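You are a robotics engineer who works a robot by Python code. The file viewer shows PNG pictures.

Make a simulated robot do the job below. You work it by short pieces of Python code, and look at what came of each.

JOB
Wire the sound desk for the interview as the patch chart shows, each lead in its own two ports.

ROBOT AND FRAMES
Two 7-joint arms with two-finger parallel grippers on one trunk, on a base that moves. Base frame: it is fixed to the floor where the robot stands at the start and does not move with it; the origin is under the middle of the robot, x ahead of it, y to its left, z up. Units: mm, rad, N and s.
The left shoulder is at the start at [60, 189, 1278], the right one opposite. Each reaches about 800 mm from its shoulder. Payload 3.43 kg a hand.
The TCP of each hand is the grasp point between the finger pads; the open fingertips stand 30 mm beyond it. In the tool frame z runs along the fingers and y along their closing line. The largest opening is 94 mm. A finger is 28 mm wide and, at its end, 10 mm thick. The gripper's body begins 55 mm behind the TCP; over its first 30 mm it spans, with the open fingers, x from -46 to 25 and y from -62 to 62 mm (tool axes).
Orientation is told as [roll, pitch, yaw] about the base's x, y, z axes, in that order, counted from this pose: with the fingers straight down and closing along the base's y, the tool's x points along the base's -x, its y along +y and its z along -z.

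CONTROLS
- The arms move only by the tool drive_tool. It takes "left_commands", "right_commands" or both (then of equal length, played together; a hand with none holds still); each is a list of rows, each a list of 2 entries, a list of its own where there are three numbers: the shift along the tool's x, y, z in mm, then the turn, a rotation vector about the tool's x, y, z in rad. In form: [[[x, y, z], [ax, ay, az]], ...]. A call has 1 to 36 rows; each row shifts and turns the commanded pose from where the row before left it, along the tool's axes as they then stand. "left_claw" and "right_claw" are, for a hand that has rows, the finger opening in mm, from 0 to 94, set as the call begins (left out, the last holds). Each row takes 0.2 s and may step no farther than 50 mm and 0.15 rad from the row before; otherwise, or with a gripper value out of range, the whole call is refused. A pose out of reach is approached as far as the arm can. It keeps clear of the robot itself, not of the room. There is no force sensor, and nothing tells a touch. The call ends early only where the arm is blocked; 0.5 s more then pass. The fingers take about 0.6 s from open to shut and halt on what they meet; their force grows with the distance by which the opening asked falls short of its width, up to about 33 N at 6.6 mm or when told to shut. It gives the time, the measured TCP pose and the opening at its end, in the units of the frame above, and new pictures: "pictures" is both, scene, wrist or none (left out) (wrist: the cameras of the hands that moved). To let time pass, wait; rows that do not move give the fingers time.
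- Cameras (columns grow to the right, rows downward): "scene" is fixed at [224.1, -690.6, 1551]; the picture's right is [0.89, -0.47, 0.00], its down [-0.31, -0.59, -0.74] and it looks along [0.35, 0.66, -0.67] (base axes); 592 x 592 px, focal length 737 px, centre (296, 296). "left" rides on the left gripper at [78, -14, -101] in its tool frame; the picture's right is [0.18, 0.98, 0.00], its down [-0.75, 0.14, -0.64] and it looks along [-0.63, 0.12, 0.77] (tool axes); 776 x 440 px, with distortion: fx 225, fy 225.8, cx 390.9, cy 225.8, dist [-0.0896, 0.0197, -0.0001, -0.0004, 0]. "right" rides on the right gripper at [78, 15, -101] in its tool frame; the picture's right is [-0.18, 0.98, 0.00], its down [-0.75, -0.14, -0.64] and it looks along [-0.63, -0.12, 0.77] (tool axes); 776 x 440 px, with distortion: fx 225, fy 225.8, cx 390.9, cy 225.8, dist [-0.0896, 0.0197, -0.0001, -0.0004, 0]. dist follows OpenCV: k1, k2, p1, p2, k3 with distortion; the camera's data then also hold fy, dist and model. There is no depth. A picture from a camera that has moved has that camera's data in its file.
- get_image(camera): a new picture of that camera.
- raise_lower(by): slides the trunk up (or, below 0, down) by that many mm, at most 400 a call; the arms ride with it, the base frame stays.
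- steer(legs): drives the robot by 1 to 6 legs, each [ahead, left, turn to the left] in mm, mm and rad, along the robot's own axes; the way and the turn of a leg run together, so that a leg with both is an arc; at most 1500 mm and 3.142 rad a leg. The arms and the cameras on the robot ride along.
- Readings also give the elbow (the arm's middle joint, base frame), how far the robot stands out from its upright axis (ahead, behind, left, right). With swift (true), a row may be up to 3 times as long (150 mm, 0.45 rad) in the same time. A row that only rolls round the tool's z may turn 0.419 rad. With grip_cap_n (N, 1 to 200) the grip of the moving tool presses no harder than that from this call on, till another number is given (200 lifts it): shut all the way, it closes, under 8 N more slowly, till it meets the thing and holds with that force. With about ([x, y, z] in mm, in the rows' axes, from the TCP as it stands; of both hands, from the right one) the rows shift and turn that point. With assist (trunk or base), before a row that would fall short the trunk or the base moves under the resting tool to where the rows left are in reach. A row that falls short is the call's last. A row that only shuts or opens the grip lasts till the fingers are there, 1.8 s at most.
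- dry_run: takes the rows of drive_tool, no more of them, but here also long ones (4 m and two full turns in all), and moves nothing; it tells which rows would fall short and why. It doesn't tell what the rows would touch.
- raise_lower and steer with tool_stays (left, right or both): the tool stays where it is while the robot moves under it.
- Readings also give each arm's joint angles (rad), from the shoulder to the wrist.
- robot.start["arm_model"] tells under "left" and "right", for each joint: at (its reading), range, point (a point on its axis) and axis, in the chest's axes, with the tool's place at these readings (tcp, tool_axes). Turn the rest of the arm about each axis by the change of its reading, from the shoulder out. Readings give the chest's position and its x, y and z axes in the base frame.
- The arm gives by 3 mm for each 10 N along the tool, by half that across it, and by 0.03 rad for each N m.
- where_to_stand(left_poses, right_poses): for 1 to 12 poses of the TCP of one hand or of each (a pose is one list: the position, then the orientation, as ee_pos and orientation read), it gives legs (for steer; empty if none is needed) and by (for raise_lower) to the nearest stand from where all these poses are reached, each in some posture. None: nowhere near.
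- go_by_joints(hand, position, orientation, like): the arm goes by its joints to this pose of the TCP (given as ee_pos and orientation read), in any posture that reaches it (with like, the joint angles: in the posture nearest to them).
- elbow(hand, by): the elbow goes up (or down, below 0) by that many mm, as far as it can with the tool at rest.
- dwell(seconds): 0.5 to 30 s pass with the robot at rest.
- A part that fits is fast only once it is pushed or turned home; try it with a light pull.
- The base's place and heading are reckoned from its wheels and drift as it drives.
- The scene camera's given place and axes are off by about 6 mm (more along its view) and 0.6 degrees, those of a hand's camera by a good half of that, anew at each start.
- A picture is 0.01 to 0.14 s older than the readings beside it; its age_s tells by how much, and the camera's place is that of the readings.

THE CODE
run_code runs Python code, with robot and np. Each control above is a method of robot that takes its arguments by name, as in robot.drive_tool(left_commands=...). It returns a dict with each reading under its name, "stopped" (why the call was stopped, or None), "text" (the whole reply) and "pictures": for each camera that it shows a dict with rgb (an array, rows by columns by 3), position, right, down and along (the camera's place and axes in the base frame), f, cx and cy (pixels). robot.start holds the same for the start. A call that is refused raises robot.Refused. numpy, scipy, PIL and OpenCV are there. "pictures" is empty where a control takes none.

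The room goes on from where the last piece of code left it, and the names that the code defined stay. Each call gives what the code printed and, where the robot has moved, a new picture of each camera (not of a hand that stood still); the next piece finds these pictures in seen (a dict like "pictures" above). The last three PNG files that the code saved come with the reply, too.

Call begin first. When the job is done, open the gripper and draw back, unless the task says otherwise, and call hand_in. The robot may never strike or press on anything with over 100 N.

Request:
begin()

```text
The code runs in /workdir/runs/start0.
time_s: 0.0
left_ee_pos: [458.3, 284.6, 1137.3]
left_orientation: [0.001, 0.002, 0.0]
left_width: 94.0
left_joint angles: [0.234, 0.55, 0.054, 1.813, 0.0, 0.723, -0.234]
left_elbow: [255.6, 237.6, 1523.6]
right_ee_pos: [346.7, -49.1, 1113.8]
right_orientation: [0.0, 0.002, 0.0]
right_width: 94.1
right_joint angles: [-0.456, 0.384, 0.124, 2.176, 0.0, 0.457, 0.456]
right_elbow: [210.9, -115.1, 1546.4]
trunk travel left (down, up): [-850.0, 140.0]
robot x, y, heading: [-1.7, 0.6, 0.001]
stands out: [507.0, 230.0, 346.0, 276.0]
chest position: [1.9, 0.0, 1277.7]
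chest axes: [[1.0, 0.0, -0.0016], [0.0, 1.0, -0.0007], [0.0016, 0.0007, 1.0]]
at 0 s; pictures: scene, right, left
```

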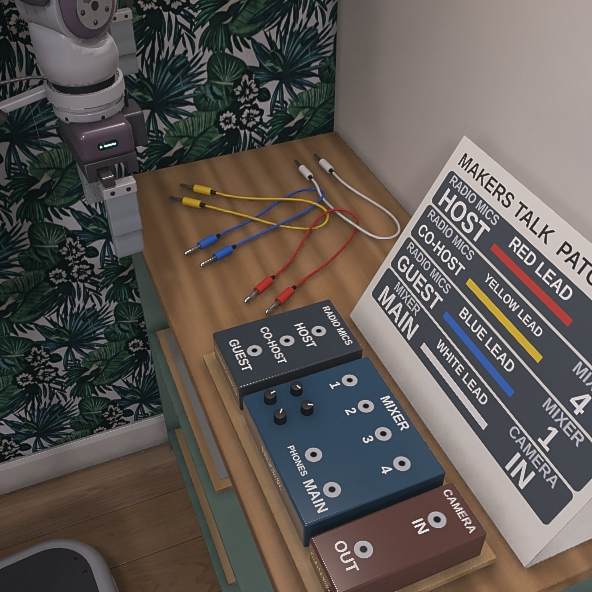

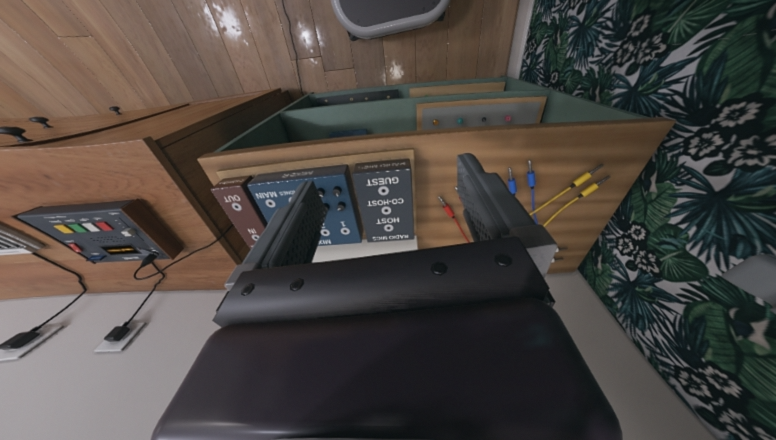

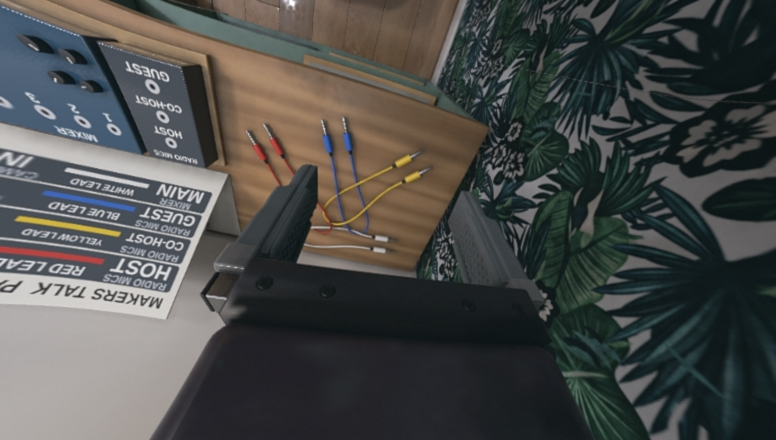

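```python
import numpy as np, cv2, json
from PIL import Image
print(robot.start.keys())
for k,v in robot.start.items():
    if k not in('pictures','text'): print(k, v)
for c,p in robot.start['pictures'].items():
    print(c,{k:v for k,v in p.items() if k!='rgb'})
    im=Image.fromarray(p['rgb']); im.resize((im.width*2,im.height*2),Image.LANCZOS).save(f'{c}_big.png')
```

```text
dict_keys(['stopped', 'text', 'time_s', 'left_ee_pos', 'left_orientation', 'left_width', 'left_joint angles', 'left_elbow', 'right_ee_pos', 'right_orientation', 'right_width', 'right_joint angles', 'right_elbow', 'trunk travel left (down, up)', 'robot x, y, heading', 'stands out', 'chest position', 'chest axes', 'pictures', 'arm_model'])
stopped None
time_s 0.0
left_ee_pos [458.3, 284.6, 1137.3]
left_orientation [0.001, 0.002, 0.0]
left_width 94.0
left_joint angles [0.234, 0.55, 0.054, 1.813, 0.0, 0.723, -0.234]
left_elbow [255.6, 237.6, 1523.6]
right_ee_pos [346.7, -49.1, 1113.8]
right_orientation [0.0, 0.002, 0.0]
right_width 94.1
right_joint angles [-0.456, 0.384, 0.124, 2.176, 0.0, 0.457, 0.456]
right_elbow [210.9, -115.1, 1546.4]
trunk travel left (down, up) [-850.0, 140.0]
robot x, y, heading [-1.7, 0.6, 0.001]
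stands out [507.0, 230.0, 346.0, 276.0]
chest position [1.9, 0.0, 1277.7]
chest axes [[1.0, 0.0, -0.0016], [0.0, 1.0, -0.0007], [0.0016, 0.0007, 1.0]]
arm_model {'left': {'at': [0.2344, 0.5503, 0.05463, 1.81305, 0.0, 0.72309, -0.23457], 'range': [[-2.25147, 2.25147], [-0.31416, 2.70526], [-0.45379, 1.65806], [0.03491, 2.56563], [-2.86234, 2.86234], [-2.00713, 0.95993], [-3.00197, 3.00197]], 'point': [[58.2, 188.0, -99.4], [58.0, 187.9, 0.6], [138.5, 207.1, 136.1], [253.9, 234.7, 247.1], [335.0, 254.0, 205.4], [453.7, 282.4, 67.8], [453.8, 282.5, -2.2]], 'axis': [[-0.0016, -0.0007, 1.0], [-0.2323, 0.9726, 0.0003], [-0.2323, 0.9726, 0.0003], [-0.2323, 0.9726, 0.0003], [-0.6452, -0.1543, 0.7483], [-0.2323, 0.9726, 0.0003], [-0.0022, -0.0008, 1.0]], 'slides': [False, False, False, False, False, False, False], 'tcp': [454.1, 282.6, -137.2], 'tool_axes': [[-1.0, 0.0, -0.0022], [0.0, 1.0, 0.0008], [0.0022, 0.0008, -1.0]]}, 'right': {'at': [-0.45588, 0.38345, 0.12392, 2.17712, -0.00017, 0.4564, 0.45588], 'range': [[-2.25147, 2.25147], [-0.31416, 2.70526], [-0.45379, 1.65806], [0.03491, 2.56563], [-2.86234, 2.86234], [-2.00713, 0.95993], [-3.00197, 3.00197]], 'point': [[58.2, -189.7, -99.6], [58.0, -189.7, 0.4], [111.1, -163.7, 147.7], [207.4, -116.4, 269.8], [269.7, -85.9, 207.5], [342.8, -50.0, 42.6], [343.0, -50.0, -27.4]], 'axis': [[0.0016, 0.0007, -1.0], [-0.4403, 0.8978, -0.0001], [-0.4403, 0.8978, -0.0001], [-0.4403, 0.8978, -0.0001], [0.3975, 0.1949, -0.8967], [-0.4405, 0.8977, -0.0002], [0.002, 0.0008, -1.0]], 'slides': [False, False, False, False, False, False, False], 'tcp': [343.2, -49.9, -162.4], 'tool_axes': [[-1.0, -0.0002, -0.002], [-0.0002, 1.0, 0.0008], [0.002, 0.0008, -1.0]]}}
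scene {'position': array([ 224.1, -690.6, 1551. ]), 'right': array([ 0.8853, -0.4651,  0.    ]), 'down': array([-0.3115, -0.593 , -0.7425]), 'along': array([ 0.3453,  0.6573, -0.6698]), 'f': 736.7, 'cx': 296.0, 'cy': 296.0, 'age_s': 0.122}
right {'position': array([ 269.5,  -33. , 1215.3]), 'right': array([ 0.1848,  0.9827, -0.0011]), 'down': array([ 0.7545, -0.1412,  0.6409]), 'along': array([ 0.6298, -0.1193, -0.7675]), 'f': 225.0, 'cx': 390.9, 'cy': 225.8, 'fy': 225.8, 'dist': array([-0.0896,  0.0197, -0.0001, -0.0004,  0.    ]), 'model': 'radial', 'age_s': 0.027}
left {'position': array([ 379.9,  269.9, 1240.1]), 'right': array([-0.1845,  0.9828, -0.0011]), 'down': array([0.7539, 0.1422, 0.6414]), 'along': array([ 0.6306,  0.1175, -0.7672]), 'f': 225.0, 'cx': 390.9, 'cy': 225.8, 'fy': 225.8, 'dist': array([-0.0896,  0.0197, -0.0001, -0.0004,  0.    ]), 'model': 'radial', 'age_s': 0.04}
at 0 s; pictures: scene_big.png, right_big.png, left_big.png
```

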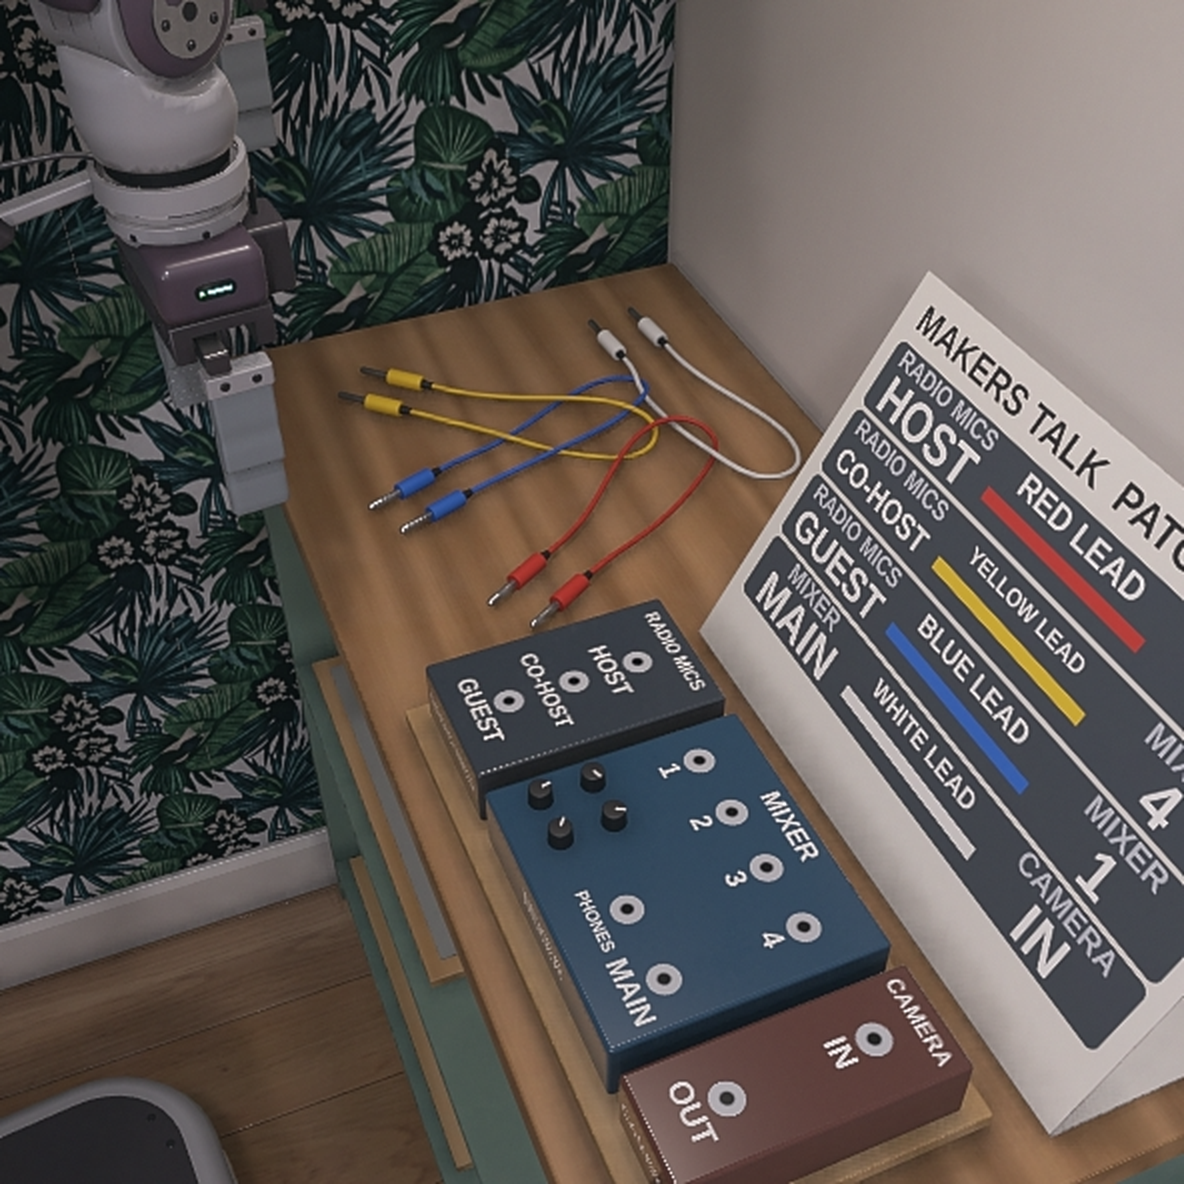

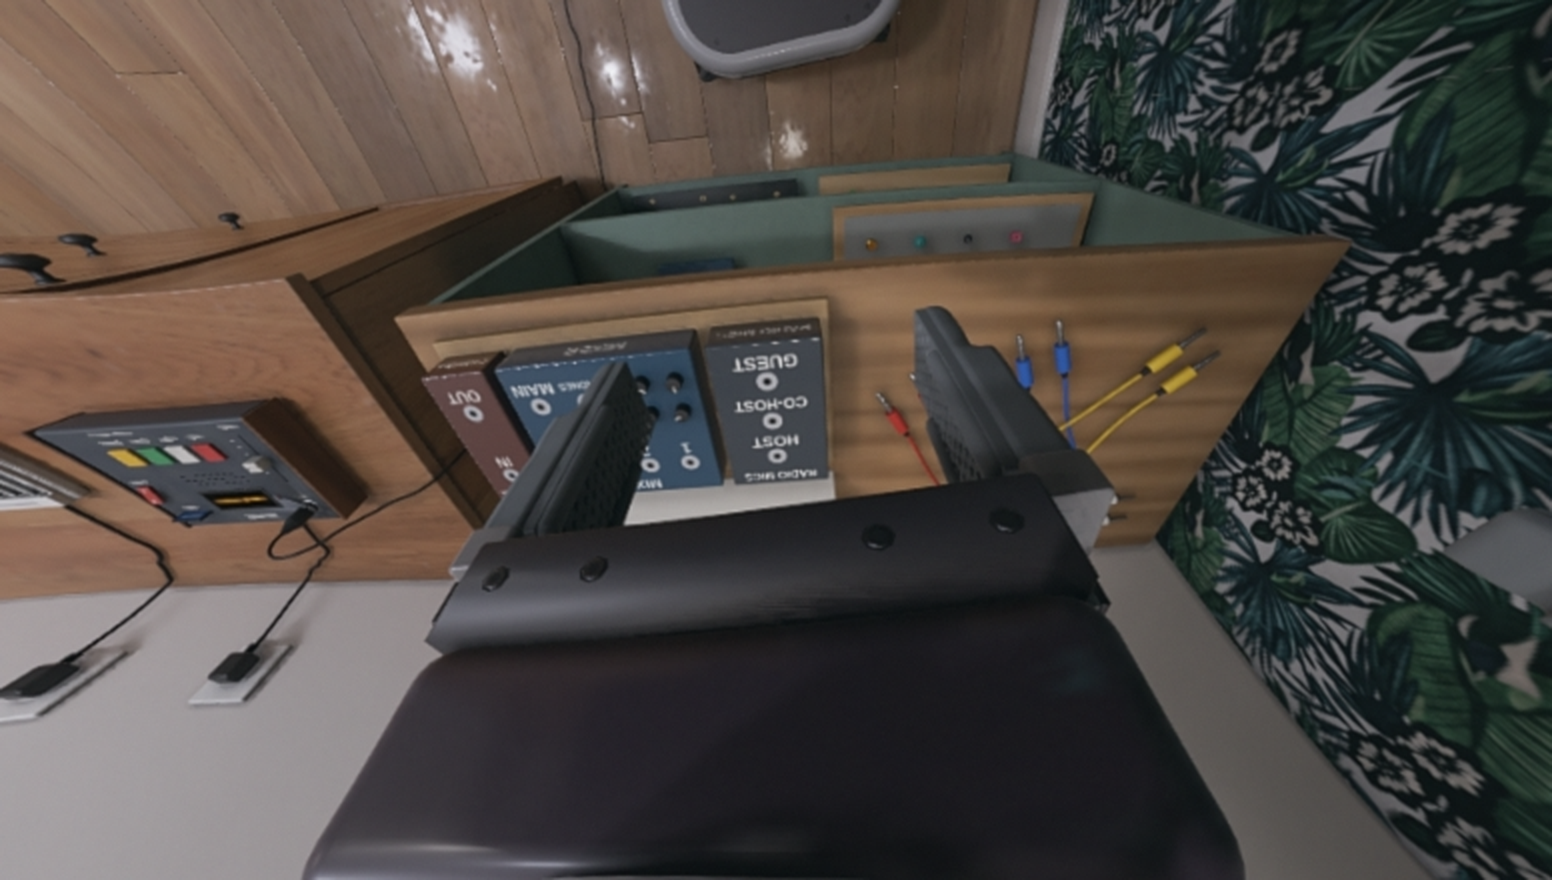

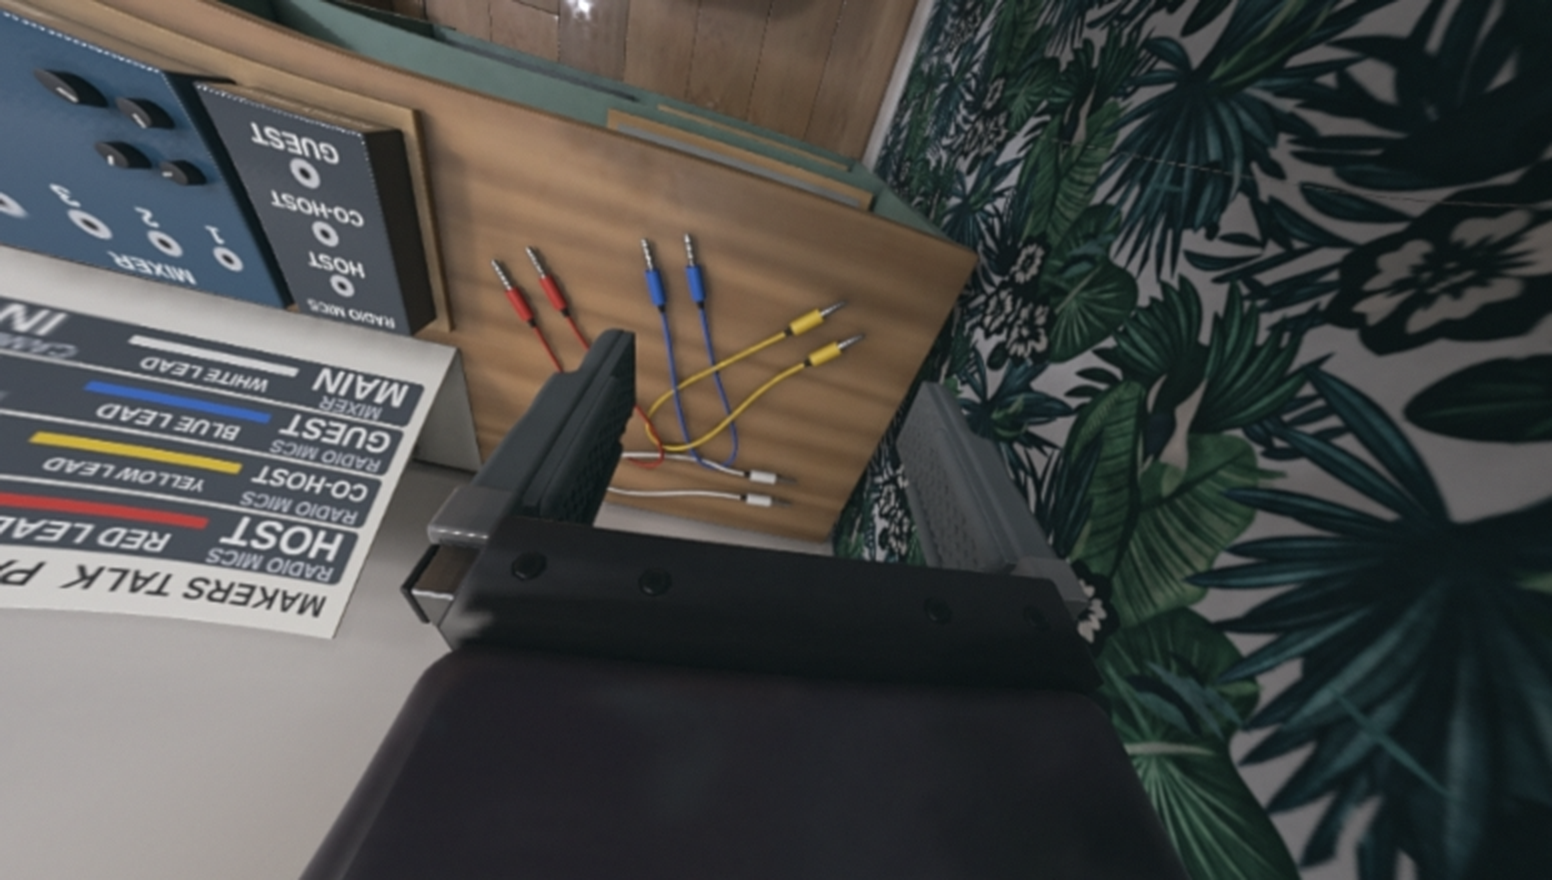

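```python
from scipy.spatial.transform import Rotation as Rot
np.set_printoptions(precision=2,suppress=True,linewidth=150)
R0=np.diag([-1.,1.,-1.])
def rpy2R(o): return Rot.from_euler('xyz',o).as_matrix()@R0
def R2rpy(R): return Rot.from_matrix(R@R0.T).as_euler('xyz')
def Kd(p):
    K=np.array([[p['f'],0,p['cx']],[0,p.get('fy',p['f']),p['cy']],[0,0,1.]])
    d=np.array(p['dist'],float) if 'dist' in p and p['dist'] is not None else np.zeros(5)
    return K,d
def camR(p): return np.stack([p['right'],p['down'],p['along']],1)
def ray(p,uv):
    K,d=Kd(p)
    n=cv2.undistortPointsIter(np.array([[uv]],float),K,d,None,None,(cv2.TERM_CRITERIA_COUNT|cv2.TERM_CRITERIA_EPS,100,1e-9))[0,0]
    v=camR(p)@np.array([n[0],n[1],1.]); return np.array(p['position'],float),v/np.linalg.norm(v)
def proj(p,X):
    K,d=Kd(p); X=np.atleast_2d(np.array(X,float))
    Xc=(X-p['position'])@camR(p)
    uv,_=cv2.projectPoints(Xc,np.zeros(3),np.zeros(3),K,d); return uv[:,0,:].squeeze()
def tri(obs):
    A=np.zeros((3,3));b=np.zeros(3);rs=[]
    for p,uv in obs:
        o,v=ray(p,uv);M=np.eye(3)-np.outer(v,v);A+=M;b+=M@o;rs.append((o,M))
    X=np.linalg.solve(A,b); return X,[round(float(np.linalg.norm(M@(X-o))),1) for o,M in rs]
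def onz(p,uv,z):
    o,v=ray(p,uv); return o+v*(z-o[2])/v[2]
P0=robot.start['pictures'];S,L,Rr=P0['scene'],P0['left'],P0['right']
h=lambda a,b:(a/2-0.25,b/2-0.25)
for n,s,l,r in [('HOST',(637,661),(342,286),(777,456)),('COHOST',(574,681),(326,234),(772,421)),('GUEST',(508,700),(305,174),(766,381)),('1',(699,761),(228,259),(690,462)),('2',(731,812),(164,242),(651,465)),
  ('MAIN',(664,979),None,(541,406)),('OUT',(727,1099),None,(474,413)),('3',(766,867),(92,224),None),('4',(804,927),(6,204),None),
  ('tablecorner',(672,263),(829,540),(1157,541)),('tablecorner2',(272,349),(977,257),(1349,240)),('chart_bl',(702,632),(456,348),None),('chart_tl',(930,271),(333,637),None),
  ('y1',(404,379),(805,322),(1165,359)),('y2',(384,404),(824,354),(1179,381)),('b1',(419,482),(696,284),(1063,358)),('b2',(448,505),(656,287),(1025,375)),('r1',(527,568),(553,293),None),('r2',(570,590),(519,303),(897,422)),('w1',(611,343),(761,477),None),('w2',(650,328),(758,499),None)]:
    obs=[(c,h(*u)) for c,u in ((S,s),(L,l),(Rr,r)) if u]
    print(n,*tri(obs))
```

```text
HOST [570.22 -92.86 863.03] [3.4, 2.9, 6.1]
COHOST [525.65 -89.02 862.25] [3.1, 3.0, 5.8]
GUEST [480.41 -85.11 862.99] [2.9, 3.8, 6.0]
1 [ 562.2  -185.67  861.93] [3.1, 2.9, 5.8]
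2 [ 557.96 -228.89  862.02] [3.3, 2.1, 5.2]
MAIN [ 465.22 -308.77  859.71] [3.8, 3.8]
OUT [ 459.44 -383.76  858.25] [3.4, 3.4]
3 [ 556.65 -272.05  863.37] [0.5, 0.5]
4 [ 554.64 -315.91  862.18] [0.5, 0.5]
tablecorner [906.43 444.9  797.37] [7.4, 4.0, 6.1]
tablecorner2 [477.13 478.8  796.81] [26.7, 8.2, 18.6]
chart_bl [654.93 -40.19 811.22] [1.0, 1.0]
chart_tl [ 802.75  -50.67 1070.25] [3.0, 3.0]
y1 [560.22 325.51 824.4 ] [20.6, 4.5, 16.2]
y2 [577.95 351.45 809.83] [17.1, 13.4, 4.0]
b1 [539.12 215.98 810.49] [4.4, 3.0, 6.9]
b2 [549.37 177.4  811.52] [3.0, 2.0, 4.6]
r1 [571.94  78.31 816.08] [0.1, 0.1]
r2 [587.75  40.38 812.13] [3.9, 1.9, 5.6]
w1 [770.53 315.13 822.24] [1.3, 1.3]
w2 [811.59 317.54 823.36] [2.8, 2.8]
at 0 s; pictures: none, as the robot has not moved
```

```python
st=dict(robot.start)
def upd(r):
    for k,v in r.items():
        if k not in('pictures',): st[k]=v
    return r
def pose(hand): return np.array(st[hand+'_ee_pos'],float),rpy2R(st[hand+'_orientation'])
def mkrows(p,R,wps,ds=30,da=0.12):
    rows=[]
    for p1,R1 in wps:
        p1=np.array(p1,float)
        rv=Rot.from_matrix(R.T@R1).as_rotvec()
        n=max(1,int(np.ceil(max(np.linalg.norm(p1-p)/ds,np.linalg.norm(rv)/da))))
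        dp=(p1-p)/n
        for i in range(n):
            rows.append([(R.T@dp).tolist(),(rv/n).tolist()])
            R=R@Rot.from_rotvec(rv/n).as_matrix()
        p=p1
    return rows
def show(hand):
    print(hand,'pos',st[hand+'_ee_pos'],'ori',st[hand+'_orientation'],'w',st[hand+'_width'],'q',st[hand+'_joint angles'],'stopped',st['stopped'])
def move(hand,wps,ds=30,da=0.12,claw=None,quiet=False,**kw):
    if isinstance(wps,tuple): wps=[wps]
    rows=mkrows(*pose(hand),wps,ds,da)
    for i in range(0,len(rows),36):
        a={hand+'_commands':rows[i:i+36]}
        if claw is not None: a[hand+'_claw']=claw
        r=upd(robot.drive_tool(**a,**kw))
        if r['stopped']: print('STOPPED',r['text']);break
    if not quiet: show(hand)
    return r
def dry(hand,wps,ds=40,da=0.14):
    if isinstance(wps,tuple): wps=[wps]
    rows=mkrows(*pose(hand),wps,ds,da)
    r=robot.dry_run(**{hand+'_commands':rows[:36]}); print(len(rows),r['text']); return r
def img(cam):
    r=robot.get_image(camera=cam); return r['pictures'][cam]
def save(p,name,box=None,k=2,rot=False,marks=None):
    im=p['rgb'] if isinstance(p,dict) else p
    if box is None: box=(0,0,im.shape[1],im.shape[0])
    box=[int(b) for b in box]
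    I=Image.fromarray(im).crop(box); I=I.resize((int(I.width*k),int(I.height*k)),Image.BICUBIC)
    a=np.array(I)
    if marks is not None:
        for u in np.atleast_2d(marks):
            c=(int(round((u[0]+.5-box[0])*k-.5)),int(round((u[1]+.5-box[1])*k-.5)))
            cv2.drawMarker(a,c,(0,255,0),cv2.MARKER_CROSS,9,1)
    if rot: a=a[::-1,::-1]
    Image.fromarray(a).save(name)
# base front from the first right picture
for uv in [(700,75),(760,72),(870,45)]:
    print([onz(Rr,h(*uv),z) for z in (100,200,300)])
Rt=rpy2R([0,-0.6,0]);print(Rt)
dry('right',([470,-300,1090],Rt))
```

```text
[array([ 205.67, -187.15,  100.  ]), array([ 211.4 , -173.32,  200.  ]), array([ 217.12, -159.5 ,  300.  ])]
[array([224.02, -69.96, 100.  ]), array([228.1 , -66.65, 200.  ]), array([232.18, -63.34, 300.  ])]
[array([219.8 , 146.57, 100.  ]), array([224.25, 130.47, 200.  ]), array([228.71, 114.37, 300.  ])]
[[-0.83  0.    0.56]
 [ 0.    1.    0.  ]
 [-0.56  0.   -0.83]]
8 every row is in reach
at 0 s; pictures: scene
```

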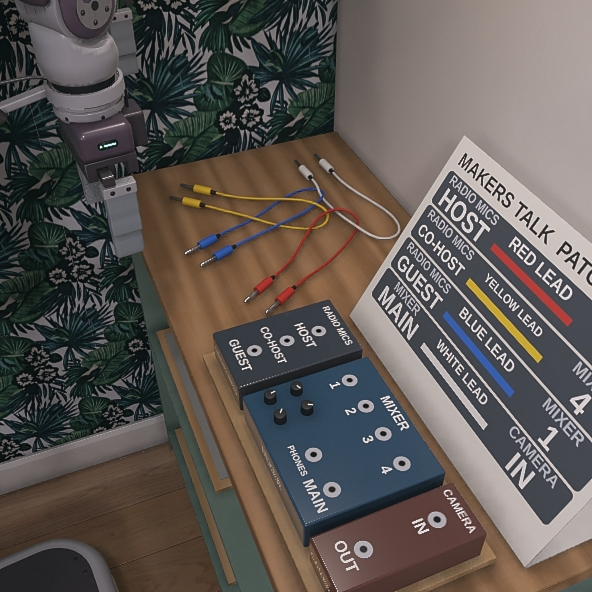

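```python
views=[]
def snap(cam,tag=''):
    p=img(cam); p=dict(p); p['cam']=cam; p['tag']=tag; p['base']=list(st['robot x, y, heading'])
    if cam!='scene': p['tp'],p['tR']=pose(cam)
    views.append(p); return p
snap('left','start');snap('right','start');snap('scene','start')
move('right',([480,-260,1080],rpy2R([0,-0.75,0])))
p=snap('right','chart'); save(p,'a.png',rot=True)
print({k:v for k,v in p.items() if k!='rgb'})
```

```text
right pos [478.7, -259.4, 1080.6] ori [0.002, -0.751, -0.003] w 94.1 q [0.25, -0.232, 1.494, 1.375, -0.637, -0.286, 0.436] stopped None
{'position': array([ 354. , -244.4, 1101.6]), 'right': array([0.14, 0.98, 0.13]), 'down': array([ 0.11, -0.14,  0.98]), 'along': array([ 0.98, -0.12, -0.13]), 'f': 225.0, 'cx': 390.9, 'cy': 225.8, 'fy': 225.8, 'dist': array([-0.09,  0.02, -0.  , -0.  ,  0.  ]), 'model': 'radial', 'age_s': 0.032, 'cam': 'right', 'tag': 'chart', 'base': [-1.7, 0.6, 0.001], 'tp': array([ 478.7, -259.4, 1080.6]), 'tR': array([[-0.73,  0.  ,  0.68],
       [ 0.  ,  1.  , -0.  ],
       [-0.68,  0.  , -0.73]])}
at 3 s; pictures: scene, right, a.png
```

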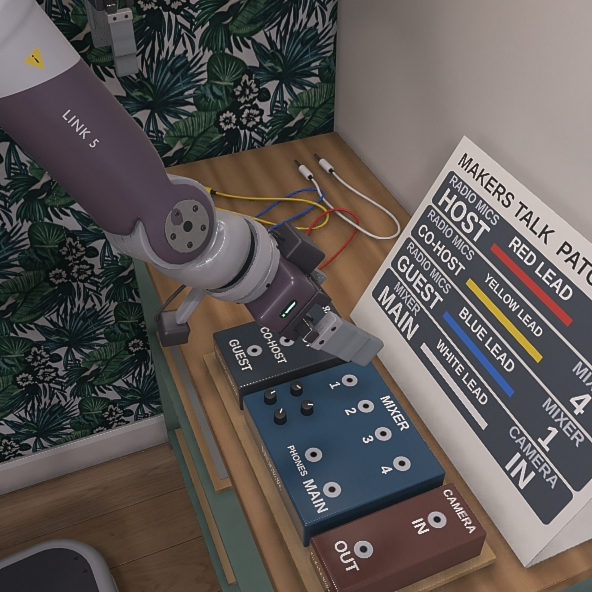

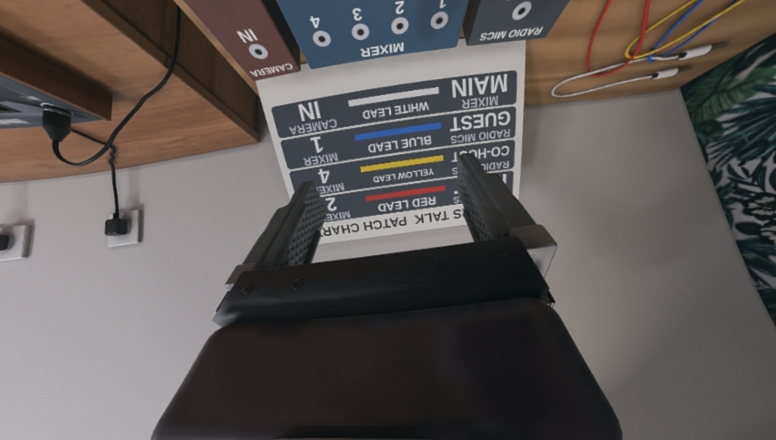

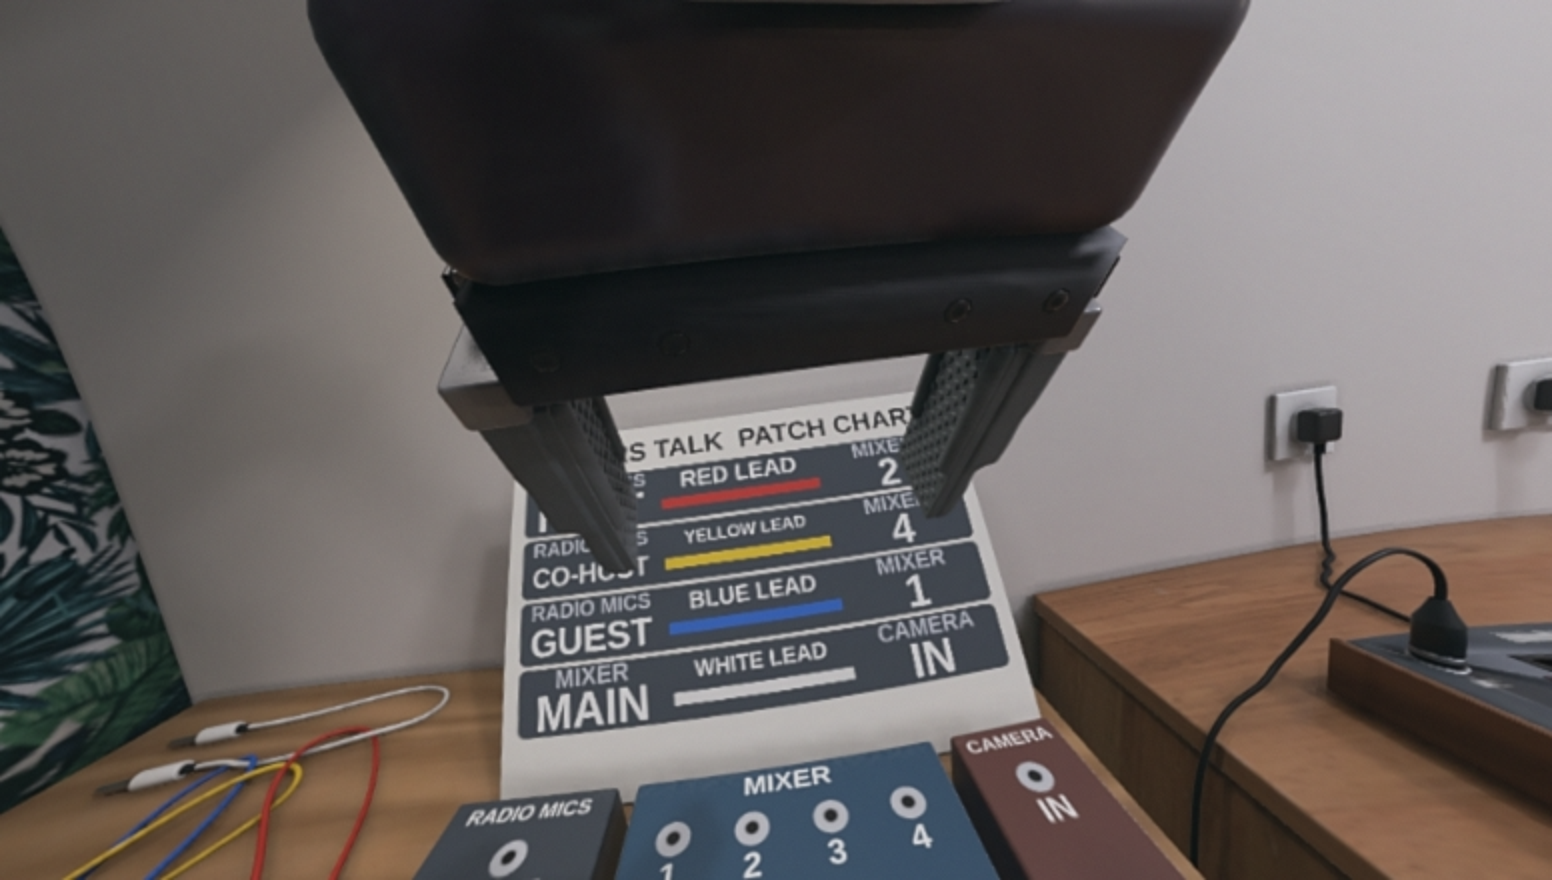

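```python
AM=robot.start['arm_model']
def fk(hand,q,chest=None,full=False):
    m=AM[hand]; R=np.eye(3); t=np.zeros(3); pts=[]
    for i in range(7):
        a=np.array(m['axis'][i]);a=a/np.linalg.norm(a);c=np.array(m['point'][i])
        pts.append(R@c+t)
        Ri=Rot.from_rotvec(a*(q[i]-m['at'][i])).as_matrix()
        t=t+R@(c-Ri@c); R=R@Ri
    p=R@np.array(m['tcp'])+t; Rt=R@np.array(m['tool_axes']).T
    if chest is None: chest=(np.array(st['chest position']),np.array(st['chest axes']).T)
    cp,cR=chest
    if full: return cR@p+cp,cR@Rt,[cR@x+cp for x in pts]
    return cR@p+cp,cR@Rt
print(fk('right',st['right_joint angles']),pose('right'),st['chest position'])
for uv in [(397,319),(830,285),(1349,240)]: print('edge',onz(Rr,h(*uv),807))
for uv in [(625,188),(1010,153),(560,178)]: print('foot',onz(Rr,h(*uv),0))
print('drawer corner',onz(Rr,h(287,277),807),onz(Rr,h(287,277),750))
save(seen['scene'],'b.png',(130,170,400,390),4)
move('left',([560,200,1020],rpy2R([0,0.15,0])))
p=snap('left','leads1'); save(p,'a.png',rot=True)
```

```text
(array([ 476.56, -260.39, 1080.73]), array([[-0.73,  0.  ,  0.68],
       [ 0.  ,  1.  , -0.  ],
       [-0.68,  0.  , -0.73]])) (array([ 478.7, -259.4, 1080.6]), array([[-0.73,  0.  ,  0.68],
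       [ 0.  ,  1.  , -0.  ],
       [-0.68,  0.  , -0.73]])) [1.0, 0.3, 1280.5]
edge [ 363.27 -444.06  807.  ]
edge [418.07 -17.1  807.  ]
edge [452.35 460.56 807.  ]
foot [ 377.8  -443.38    0.  ]
foot [467.44 473.95  -0.  ]
foot [ 322.15 -591.02    0.  ]
drawer corner [ 302.13 -524.13  807.  ] [ 306.68 -592.69  750.  ]
left pos [554.1, 203.1, 1025.9] ori [-0.001, 0.144, 0.002] w 94.0 q [0.03, 1.129, -0.03, 1.223, -0.002, 0.962, -0.026] stopped None
at 5 s; pictures: scene, left, b.png, a.png
```

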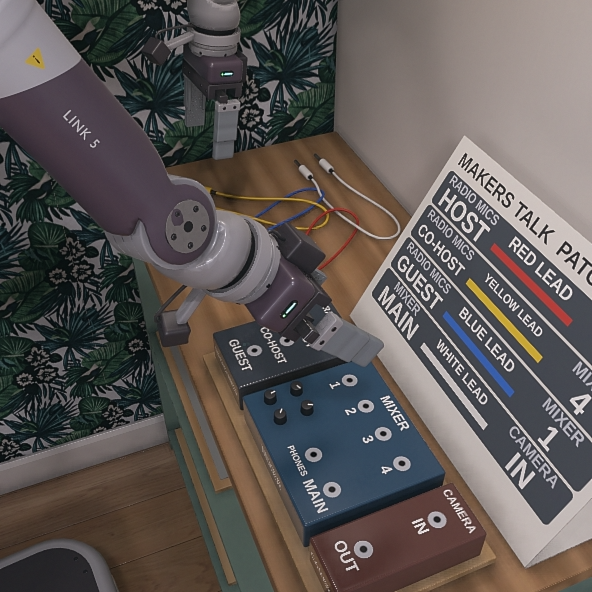

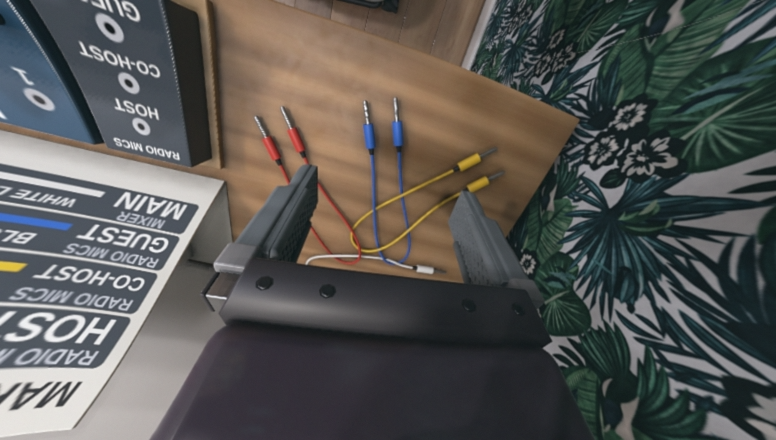

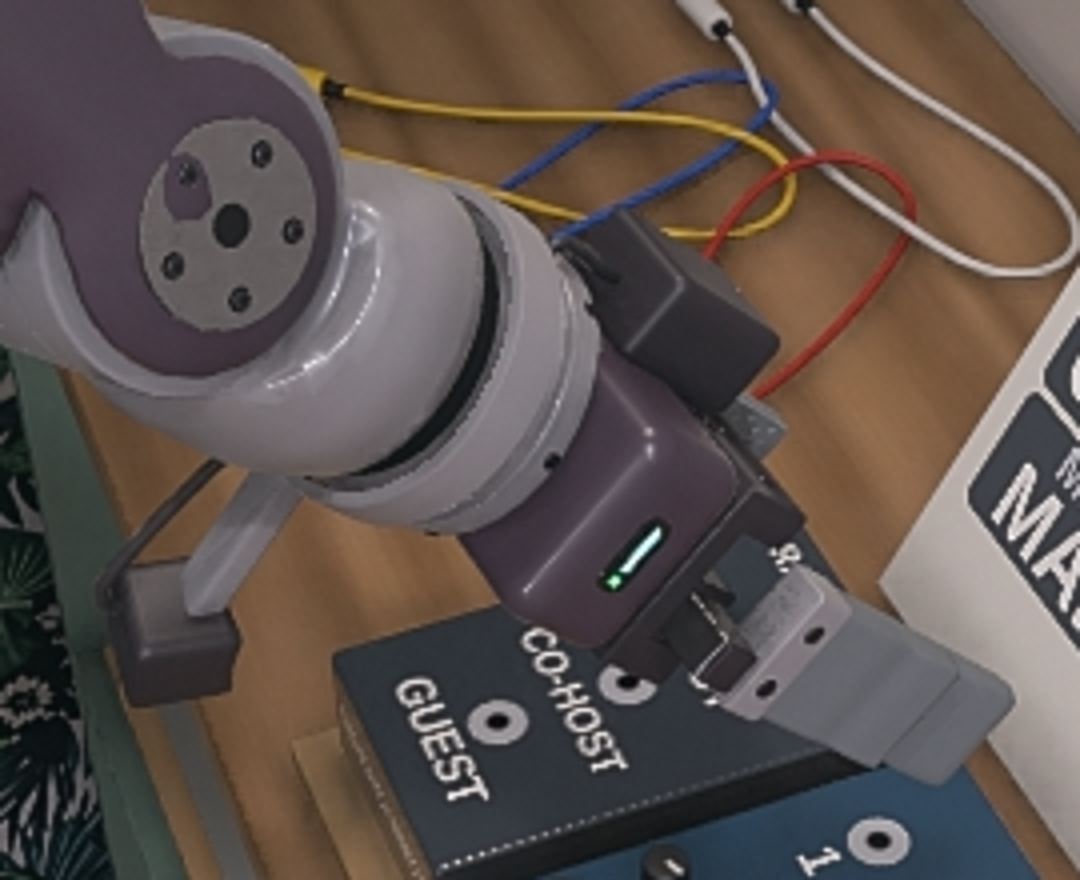

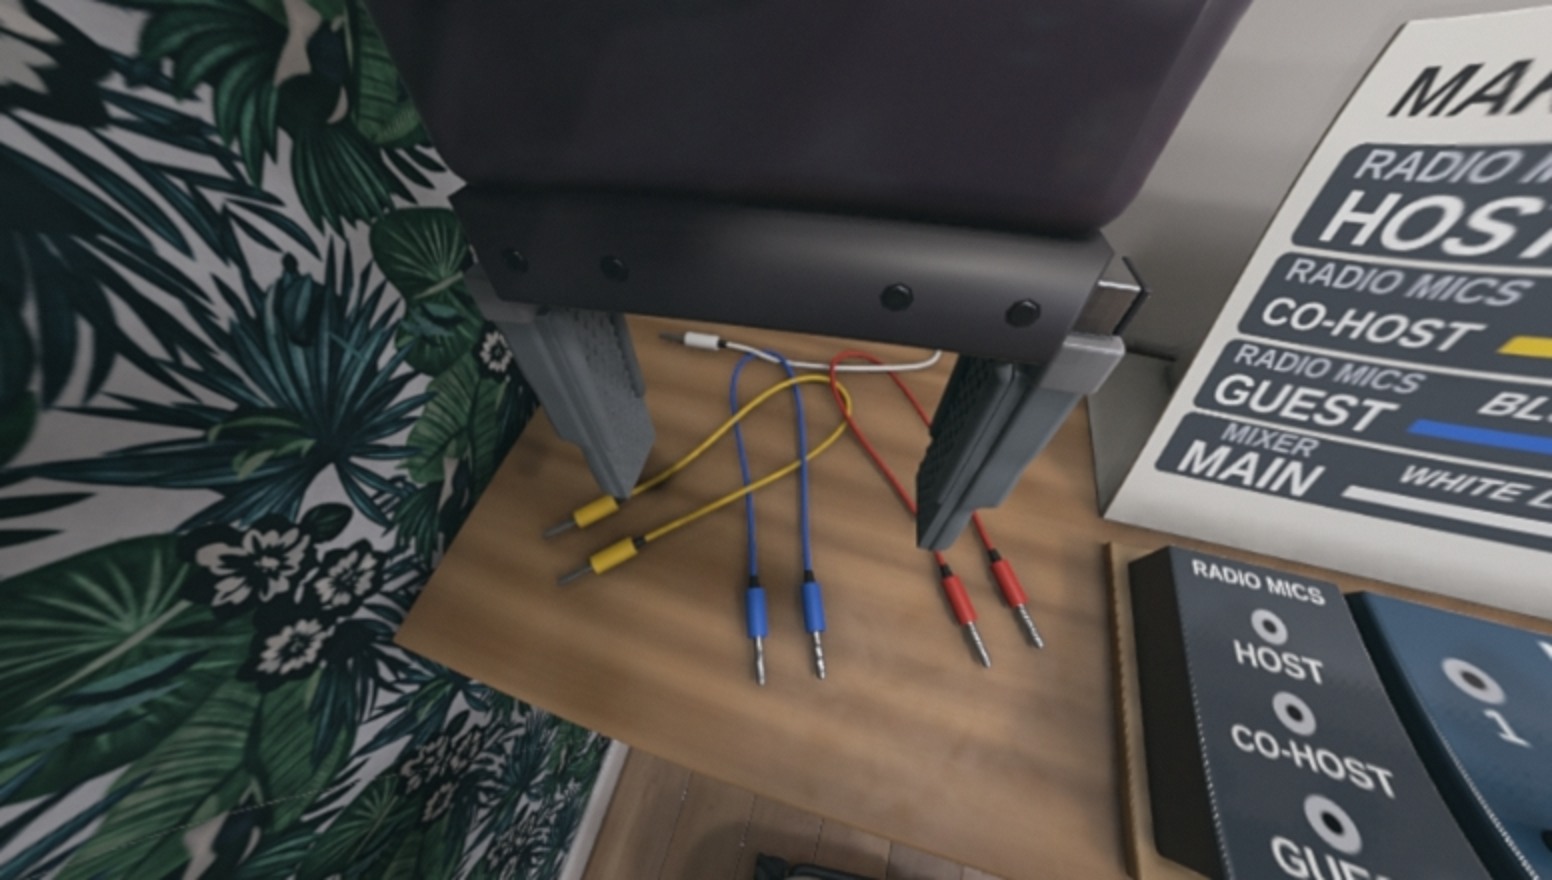

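```python
move('left',([480,220,1080],rpy2R([0,0,0])))
move('right',[([380,-300,1130],rpy2R([0,-0.2,-0.3])),([200,-480,1130],rpy2R([0,0,-1.1]))])
r=upd(robot.steer(legs=[[0,0,-0.09],[120,0,0]]));print(r['text'])
```

```text
left pos [479.6, 220.0, 1078.9] ori [0.001, 0.001, 0.003] w 94.0 q [0.073, 0.688, 0.11, 1.749, -0.003, 0.595, -0.068] stopped None
right pos [403.0, -292.0, 1118.3] ori [0.016, -0.338, -0.231] w 94.1 q [0.318, 0.443, -0.01, 2.368, -1.581, -0.044, 1.503] stopped None
time_s: 10.7
left_ee_pos: [621.6, 160.7, 1079.9]
left_orientation: [0.004, 0.003, -0.094]
left_width: 94.0
left_joint angles: [0.072, 0.665, 0.166, 1.712, -0.005, 0.597, -0.066]
left_elbow: [438.2, 168.1, 1489.6]
right_ee_pos: [496.4, -340.9, 1118.0]
right_orientation: [0.014, -0.336, -0.327]
right_width: 94.1
right_joint angles: [0.316, 0.447, -0.012, 2.368, -1.58, -0.044, 1.501]
right_elbow: [316.2, -270.1, 1554.2]
trunk travel left (down, up): [-856.0, 134.0]
robot x, y, heading: [119.5, -13.3, -0.097]
stands out: [529.0, 253.0, 281.0, 355.0]
chest position: [125.2, -12.6, 1283.8]
chest axes: [[0.9954, -0.096, -0.0037], [0.096, 0.9954, 0.0002], [0.0037, -0.0006, 1.0]]
at 11 s; pictures: scene, right, left
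```

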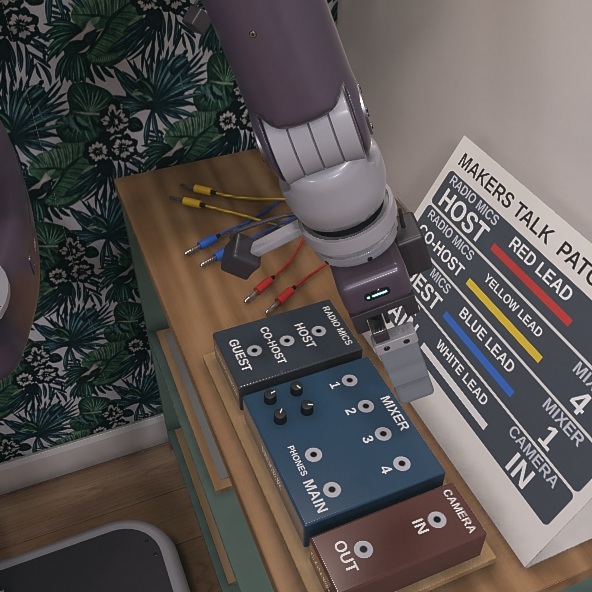

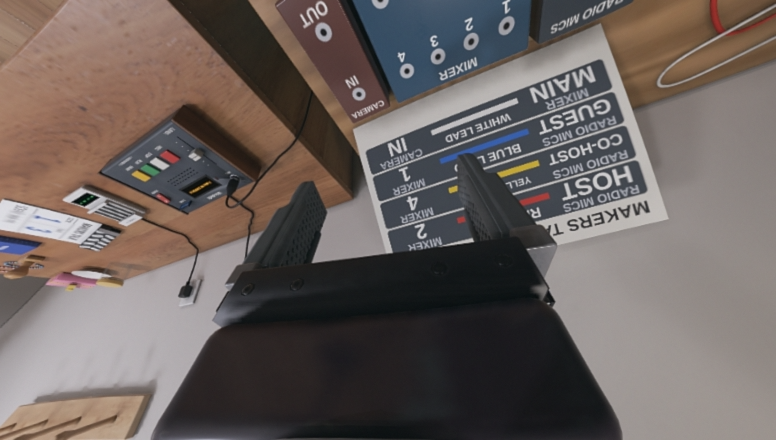

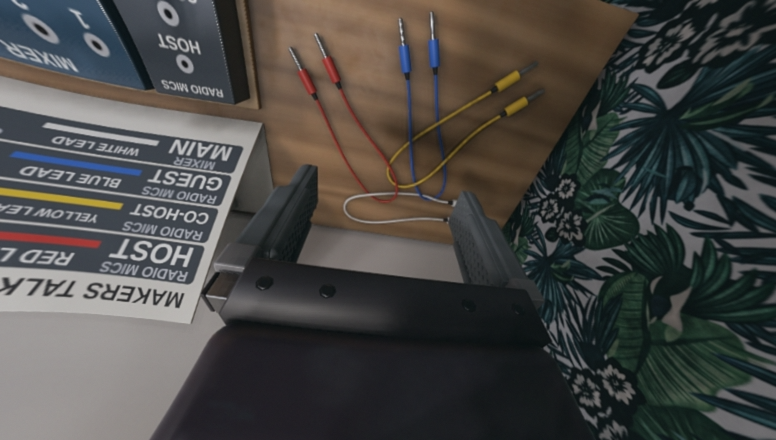

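```python
from scipy.optimize import least_squares
def chest(): return (np.array(st['chest position']),np.array(st['chest axes']).T)
def fastfk(hand):
    m=AM[hand];A=np.array(m['axis']);A/=np.linalg.norm(A,axis=1)[:,None];C=np.array(m['point']);at=np.array(m['at']);tcp=np.array(m['tcp']);TA=np.array(m['tool_axes']).T
    U,_,Vt=np.linalg.svd(TA);TA=U@Vt
    def f(q):
        R=np.eye(3);t=np.zeros(3);pts=[];ax=[]
        for i in range(7):
            pts.append(R@C[i]+t);ax.append(R@A[i])
            Ri=cv2.Rodrigues(A[i]*(q[i]-at[i]))[0]
            t=t+R@(C[i]-Ri@C[i]);R=R@Ri
        return R@tcp+t,R@TA,np.array(pts),np.array(ax)
    return f
FK={hh:fastfk(hh) for hh in('left','right')}
def ik1(hand,p,R,q0,ch=None,margin=0.05,wreg=2.0):
    cp,cR=ch or chest(); pc=cR.T@(np.array(p,float)-cp);Rc=cR.T@R
    rg=np.array(AM[hand]['range']);lo=rg[:,0]+margin;hi=rg[:,1]-margin
    q0=np.clip(q0,lo+1e-4,hi-1e-4)
    def res(q):
        a,B,_,_=FK[hand](q)
        return np.r_[a-pc,300*cv2.Rodrigues(B@Rc.T)[0].ravel(),wreg*(q-q0)]
    def jac(q):
        a,B,P,A=FK[hand](q)
        return np.vstack([np.cross(A,a-P).T,300*A.T,wreg*np.eye(7)])
    s=least_squares(res,q0,jac,bounds=(lo,hi),max_nfev=80)
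    return s.x,np.linalg.norm(res(s.x)[:6])
def ikall(hand,p,R,ch=None,n=16,margin=0.05):
    rng=np.random.default_rng(0);rg=np.array(AM[hand]['range']);out=[]
    for i in range(n):
        q0=np.array([0,0.8,0.5,1.3,rng.uniform(-2.8,2.8),rng.uniform(-1.8,0.8),rng.uniform(-2.9,2.9)])
        q,e=ik1(hand,p,R,q0,ch,margin,wreg=0.5)
        if e<1.5 and not any(np.abs(q[4:]-o[4:]).max()<0.8 for o in out): out.append(q)
    return out
def move(hand,wps,ds=30,da=0.12,claw=None,quiet=False,**kw):
    if isinstance(wps,tuple): wps=[wps]
    rows=mkrows(*pose(hand),wps,ds,da)
    for i in range(0,len(rows),36):
        a={hand+'_commands':rows[i:i+36]}
        if claw is not None: a[hand+'_claw']=claw
        r=upd(robot.drive_tool(**a,**kw))
        if r['stopped'] or 'short' in r['text']: print('!!',r['text']);break
    p,R=pose(hand);e=np.linalg.norm(p-wps[-1][0]);ea=Rot.from_matrix(R.T@wps[-1][1]).magnitude()
    r['ok']=bool(e<5 and ea<0.04 and not r['stopped'])
    if not r['ok']: print('OFF by',round(e,1),round(ea,3), r['text'][:300])
    if not quiet: show(hand)
    return r['ok']
def goj(hand,p,R,like=None):
    kw={} if like is None else {'like':[float(x) for x in like]}
    r=upd(robot.go_by_joints(hand=hand,position=[float(x) for x in p],orientation=[float(x) for x in R2rpy(R)],**kw));show(hand);return r
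def ortho(p,c,half,res=0.2,z=None):
    # top view, image up = +x, image left = +y
    hx,hy=(half,half) if np.isscalar(half) else half
    xs=c[0]+hx-res*(np.arange(int(2*hx/res)+1));ys=c[1]+hy-res*(np.arange(int(2*hy/res)+1))
    X,Y=np.meshgrid(xs,ys,indexing='ij');P=np.stack([X.ravel(),Y.ravel(),np.full(X.size,c[2])],1)
    uv=projn(p,P).reshape(X.shape+(2,)).astype(np.float32)
    return cv2.remap(p['rgb'],uv[...,0],uv[...,1],cv2.INTER_CUBIC)
def projn(p,X):
    K,d=Kd(p);Xc=(np.atleast_2d(X)-p['position'])@camR(p);x=Xc[:,0]/Xc[:,2];y=Xc[:,1]/Xc[:,2];r2=x*x+y*y
    k=1+d[0]*r2+d[1]*r2*r2+d[4]*r2**3
    xd=x*k+2*d[2]*x*y+d[3]*(r2+2*x*x);yd=y*k+d[2]*(r2+2*y*y)+2*d[3]*x*y
    uv=np.stack([K[0,0]*xd+K[0,2],K[1,1]*yd+K[1,2]],1);uv[Xc[:,2]<=0]=-1e4
    return uv
snap('right','c0');snap('left','c0')
for P,o in [([480,-300,1020],[0,0,-0.2]),([490,-230,990],[0,0.2,0])]:
    print(dry('right',(P,rpy2R(o)))['stopped'],ikall('right',P,rpy2R(o)))
```

```text
3 right hand would fall short: row 2, 3 (row 2: joint 5 at its end (1 is at the shoulder); short by 15.0 mm and 0.052 rad; another posture of the arm reaches the last pose; with assist the robot looks for a place from which the rows are in reach)
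None [array([ 0.19,  0.44,  0.6 ,  1.82, -0.  ,  0.27, -0.09])]
5 right hand would fall short: row 2, 3, 4, 5 (row 2: joint 5 at its end (1 is at the shoulder); short by 29.0 mm and 0.105 rad; another posture of the arm reaches the last pose; with assist the robot looks for a place from which the rows are in reach)
None [array([-0.03,  0.63,  0.56,  1.65, -0.03,  0.5 , -0.04])]
at 11 s; pictures: scene
```

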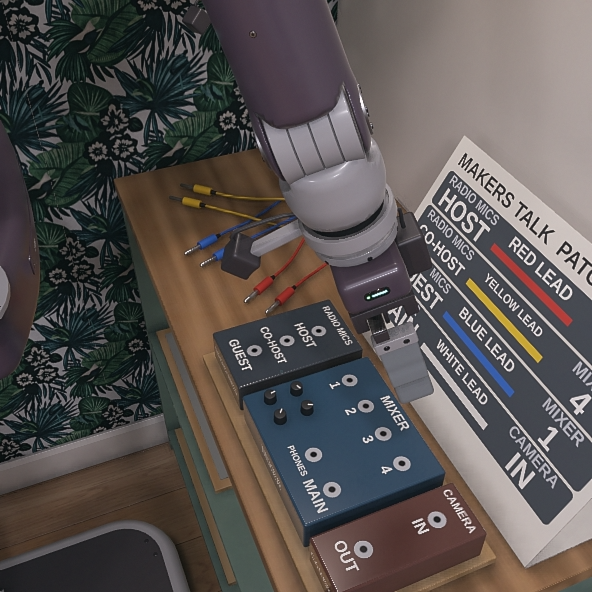

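```python
def jpath(hand,q1,n=8):
    q0=np.array(st[hand+'_joint angles']);cp,cR=chest()
    for s in np.linspace(0,1,n+1):
        a,B,P,_=FK[hand](q0+s*(q1-q0));print((cR@a+cp).round(0),(cR@B)[:,2].round(2))
P,R=[500,-300,1070],rpy2R([0,0.1,-0.1])
q=ikall('right',P,R)[0];print(q);jpath('right',q,4)
goj('right',P,R,q);snap('right','c1')
for P,o in [([520,-300,980],[0,0.1,-0.1]),([520,-180,980],[0,0.1,0.2]),([500,-120,950],[0,0,-0.3]),([480,-240,950],[0,0,0]),([500,-360,960],[0,0.1,0.4])]:
    if not move('right',(P,rpy2R(o))): break
    snap('right','c')
save(views[-2],'a.png',rot=True)
```

```text
[ 0.16  0.42  0.49  1.74 -0.03  0.58 -0.13]
[ 495. -342. 1119.] [ 0.32 -0.09 -0.94]
[ 509. -365. 1112.] [ 0.26 -0.21 -0.94]
[ 508. -368. 1099.] [ 0.14 -0.25 -0.96]
[ 501. -346. 1083.] [ 0.   -0.17 -0.98]
[ 500. -300. 1070.] [-0.1   0.01 -1.  ]
right pos [500.1, -301.1, 1069.6] ori [0.003, 0.103, -0.095] w 94.1 q [0.173, 0.48, 0.367, 1.817, -0.028, 0.576, -0.148] stopped None
right pos [519.7, -299.7, 978.9] ori [0.0, 0.097, -0.105] w 94.1 q [0.155, 0.744, 0.433, 1.632, -0.035, 0.429, -0.113] stopped None
right pos [521.2, -179.4, 980.1] ori [-0.005, 0.103, 0.201] w 94.1 q [-0.175, 0.719, 0.454, 1.66, -0.044, 0.41, -0.084] stopped None
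right pos [499.8, -120.7, 950.1] ori [0.0, -0.001, -0.303] w 94.1 q [-0.342, 0.723, 0.541, 1.71, -0.017, 0.166, 0.567] stopped None
right pos [480.7, -240.0, 951.5] ori [0.003, 0.0, 0.003] w 94.1 q [0.019, 0.665, 0.595, 1.789, 0.035, 0.091, -0.152] stopped None
right pos [499.3, -360.7, 959.8] ori [0.001, 0.101, 0.397] w 94.1 q [0.3, 0.787, 0.452, 1.607, -0.195, 0.37, -0.609] stopped None
at 20 s; pictures: scene, right, left, a.png
```

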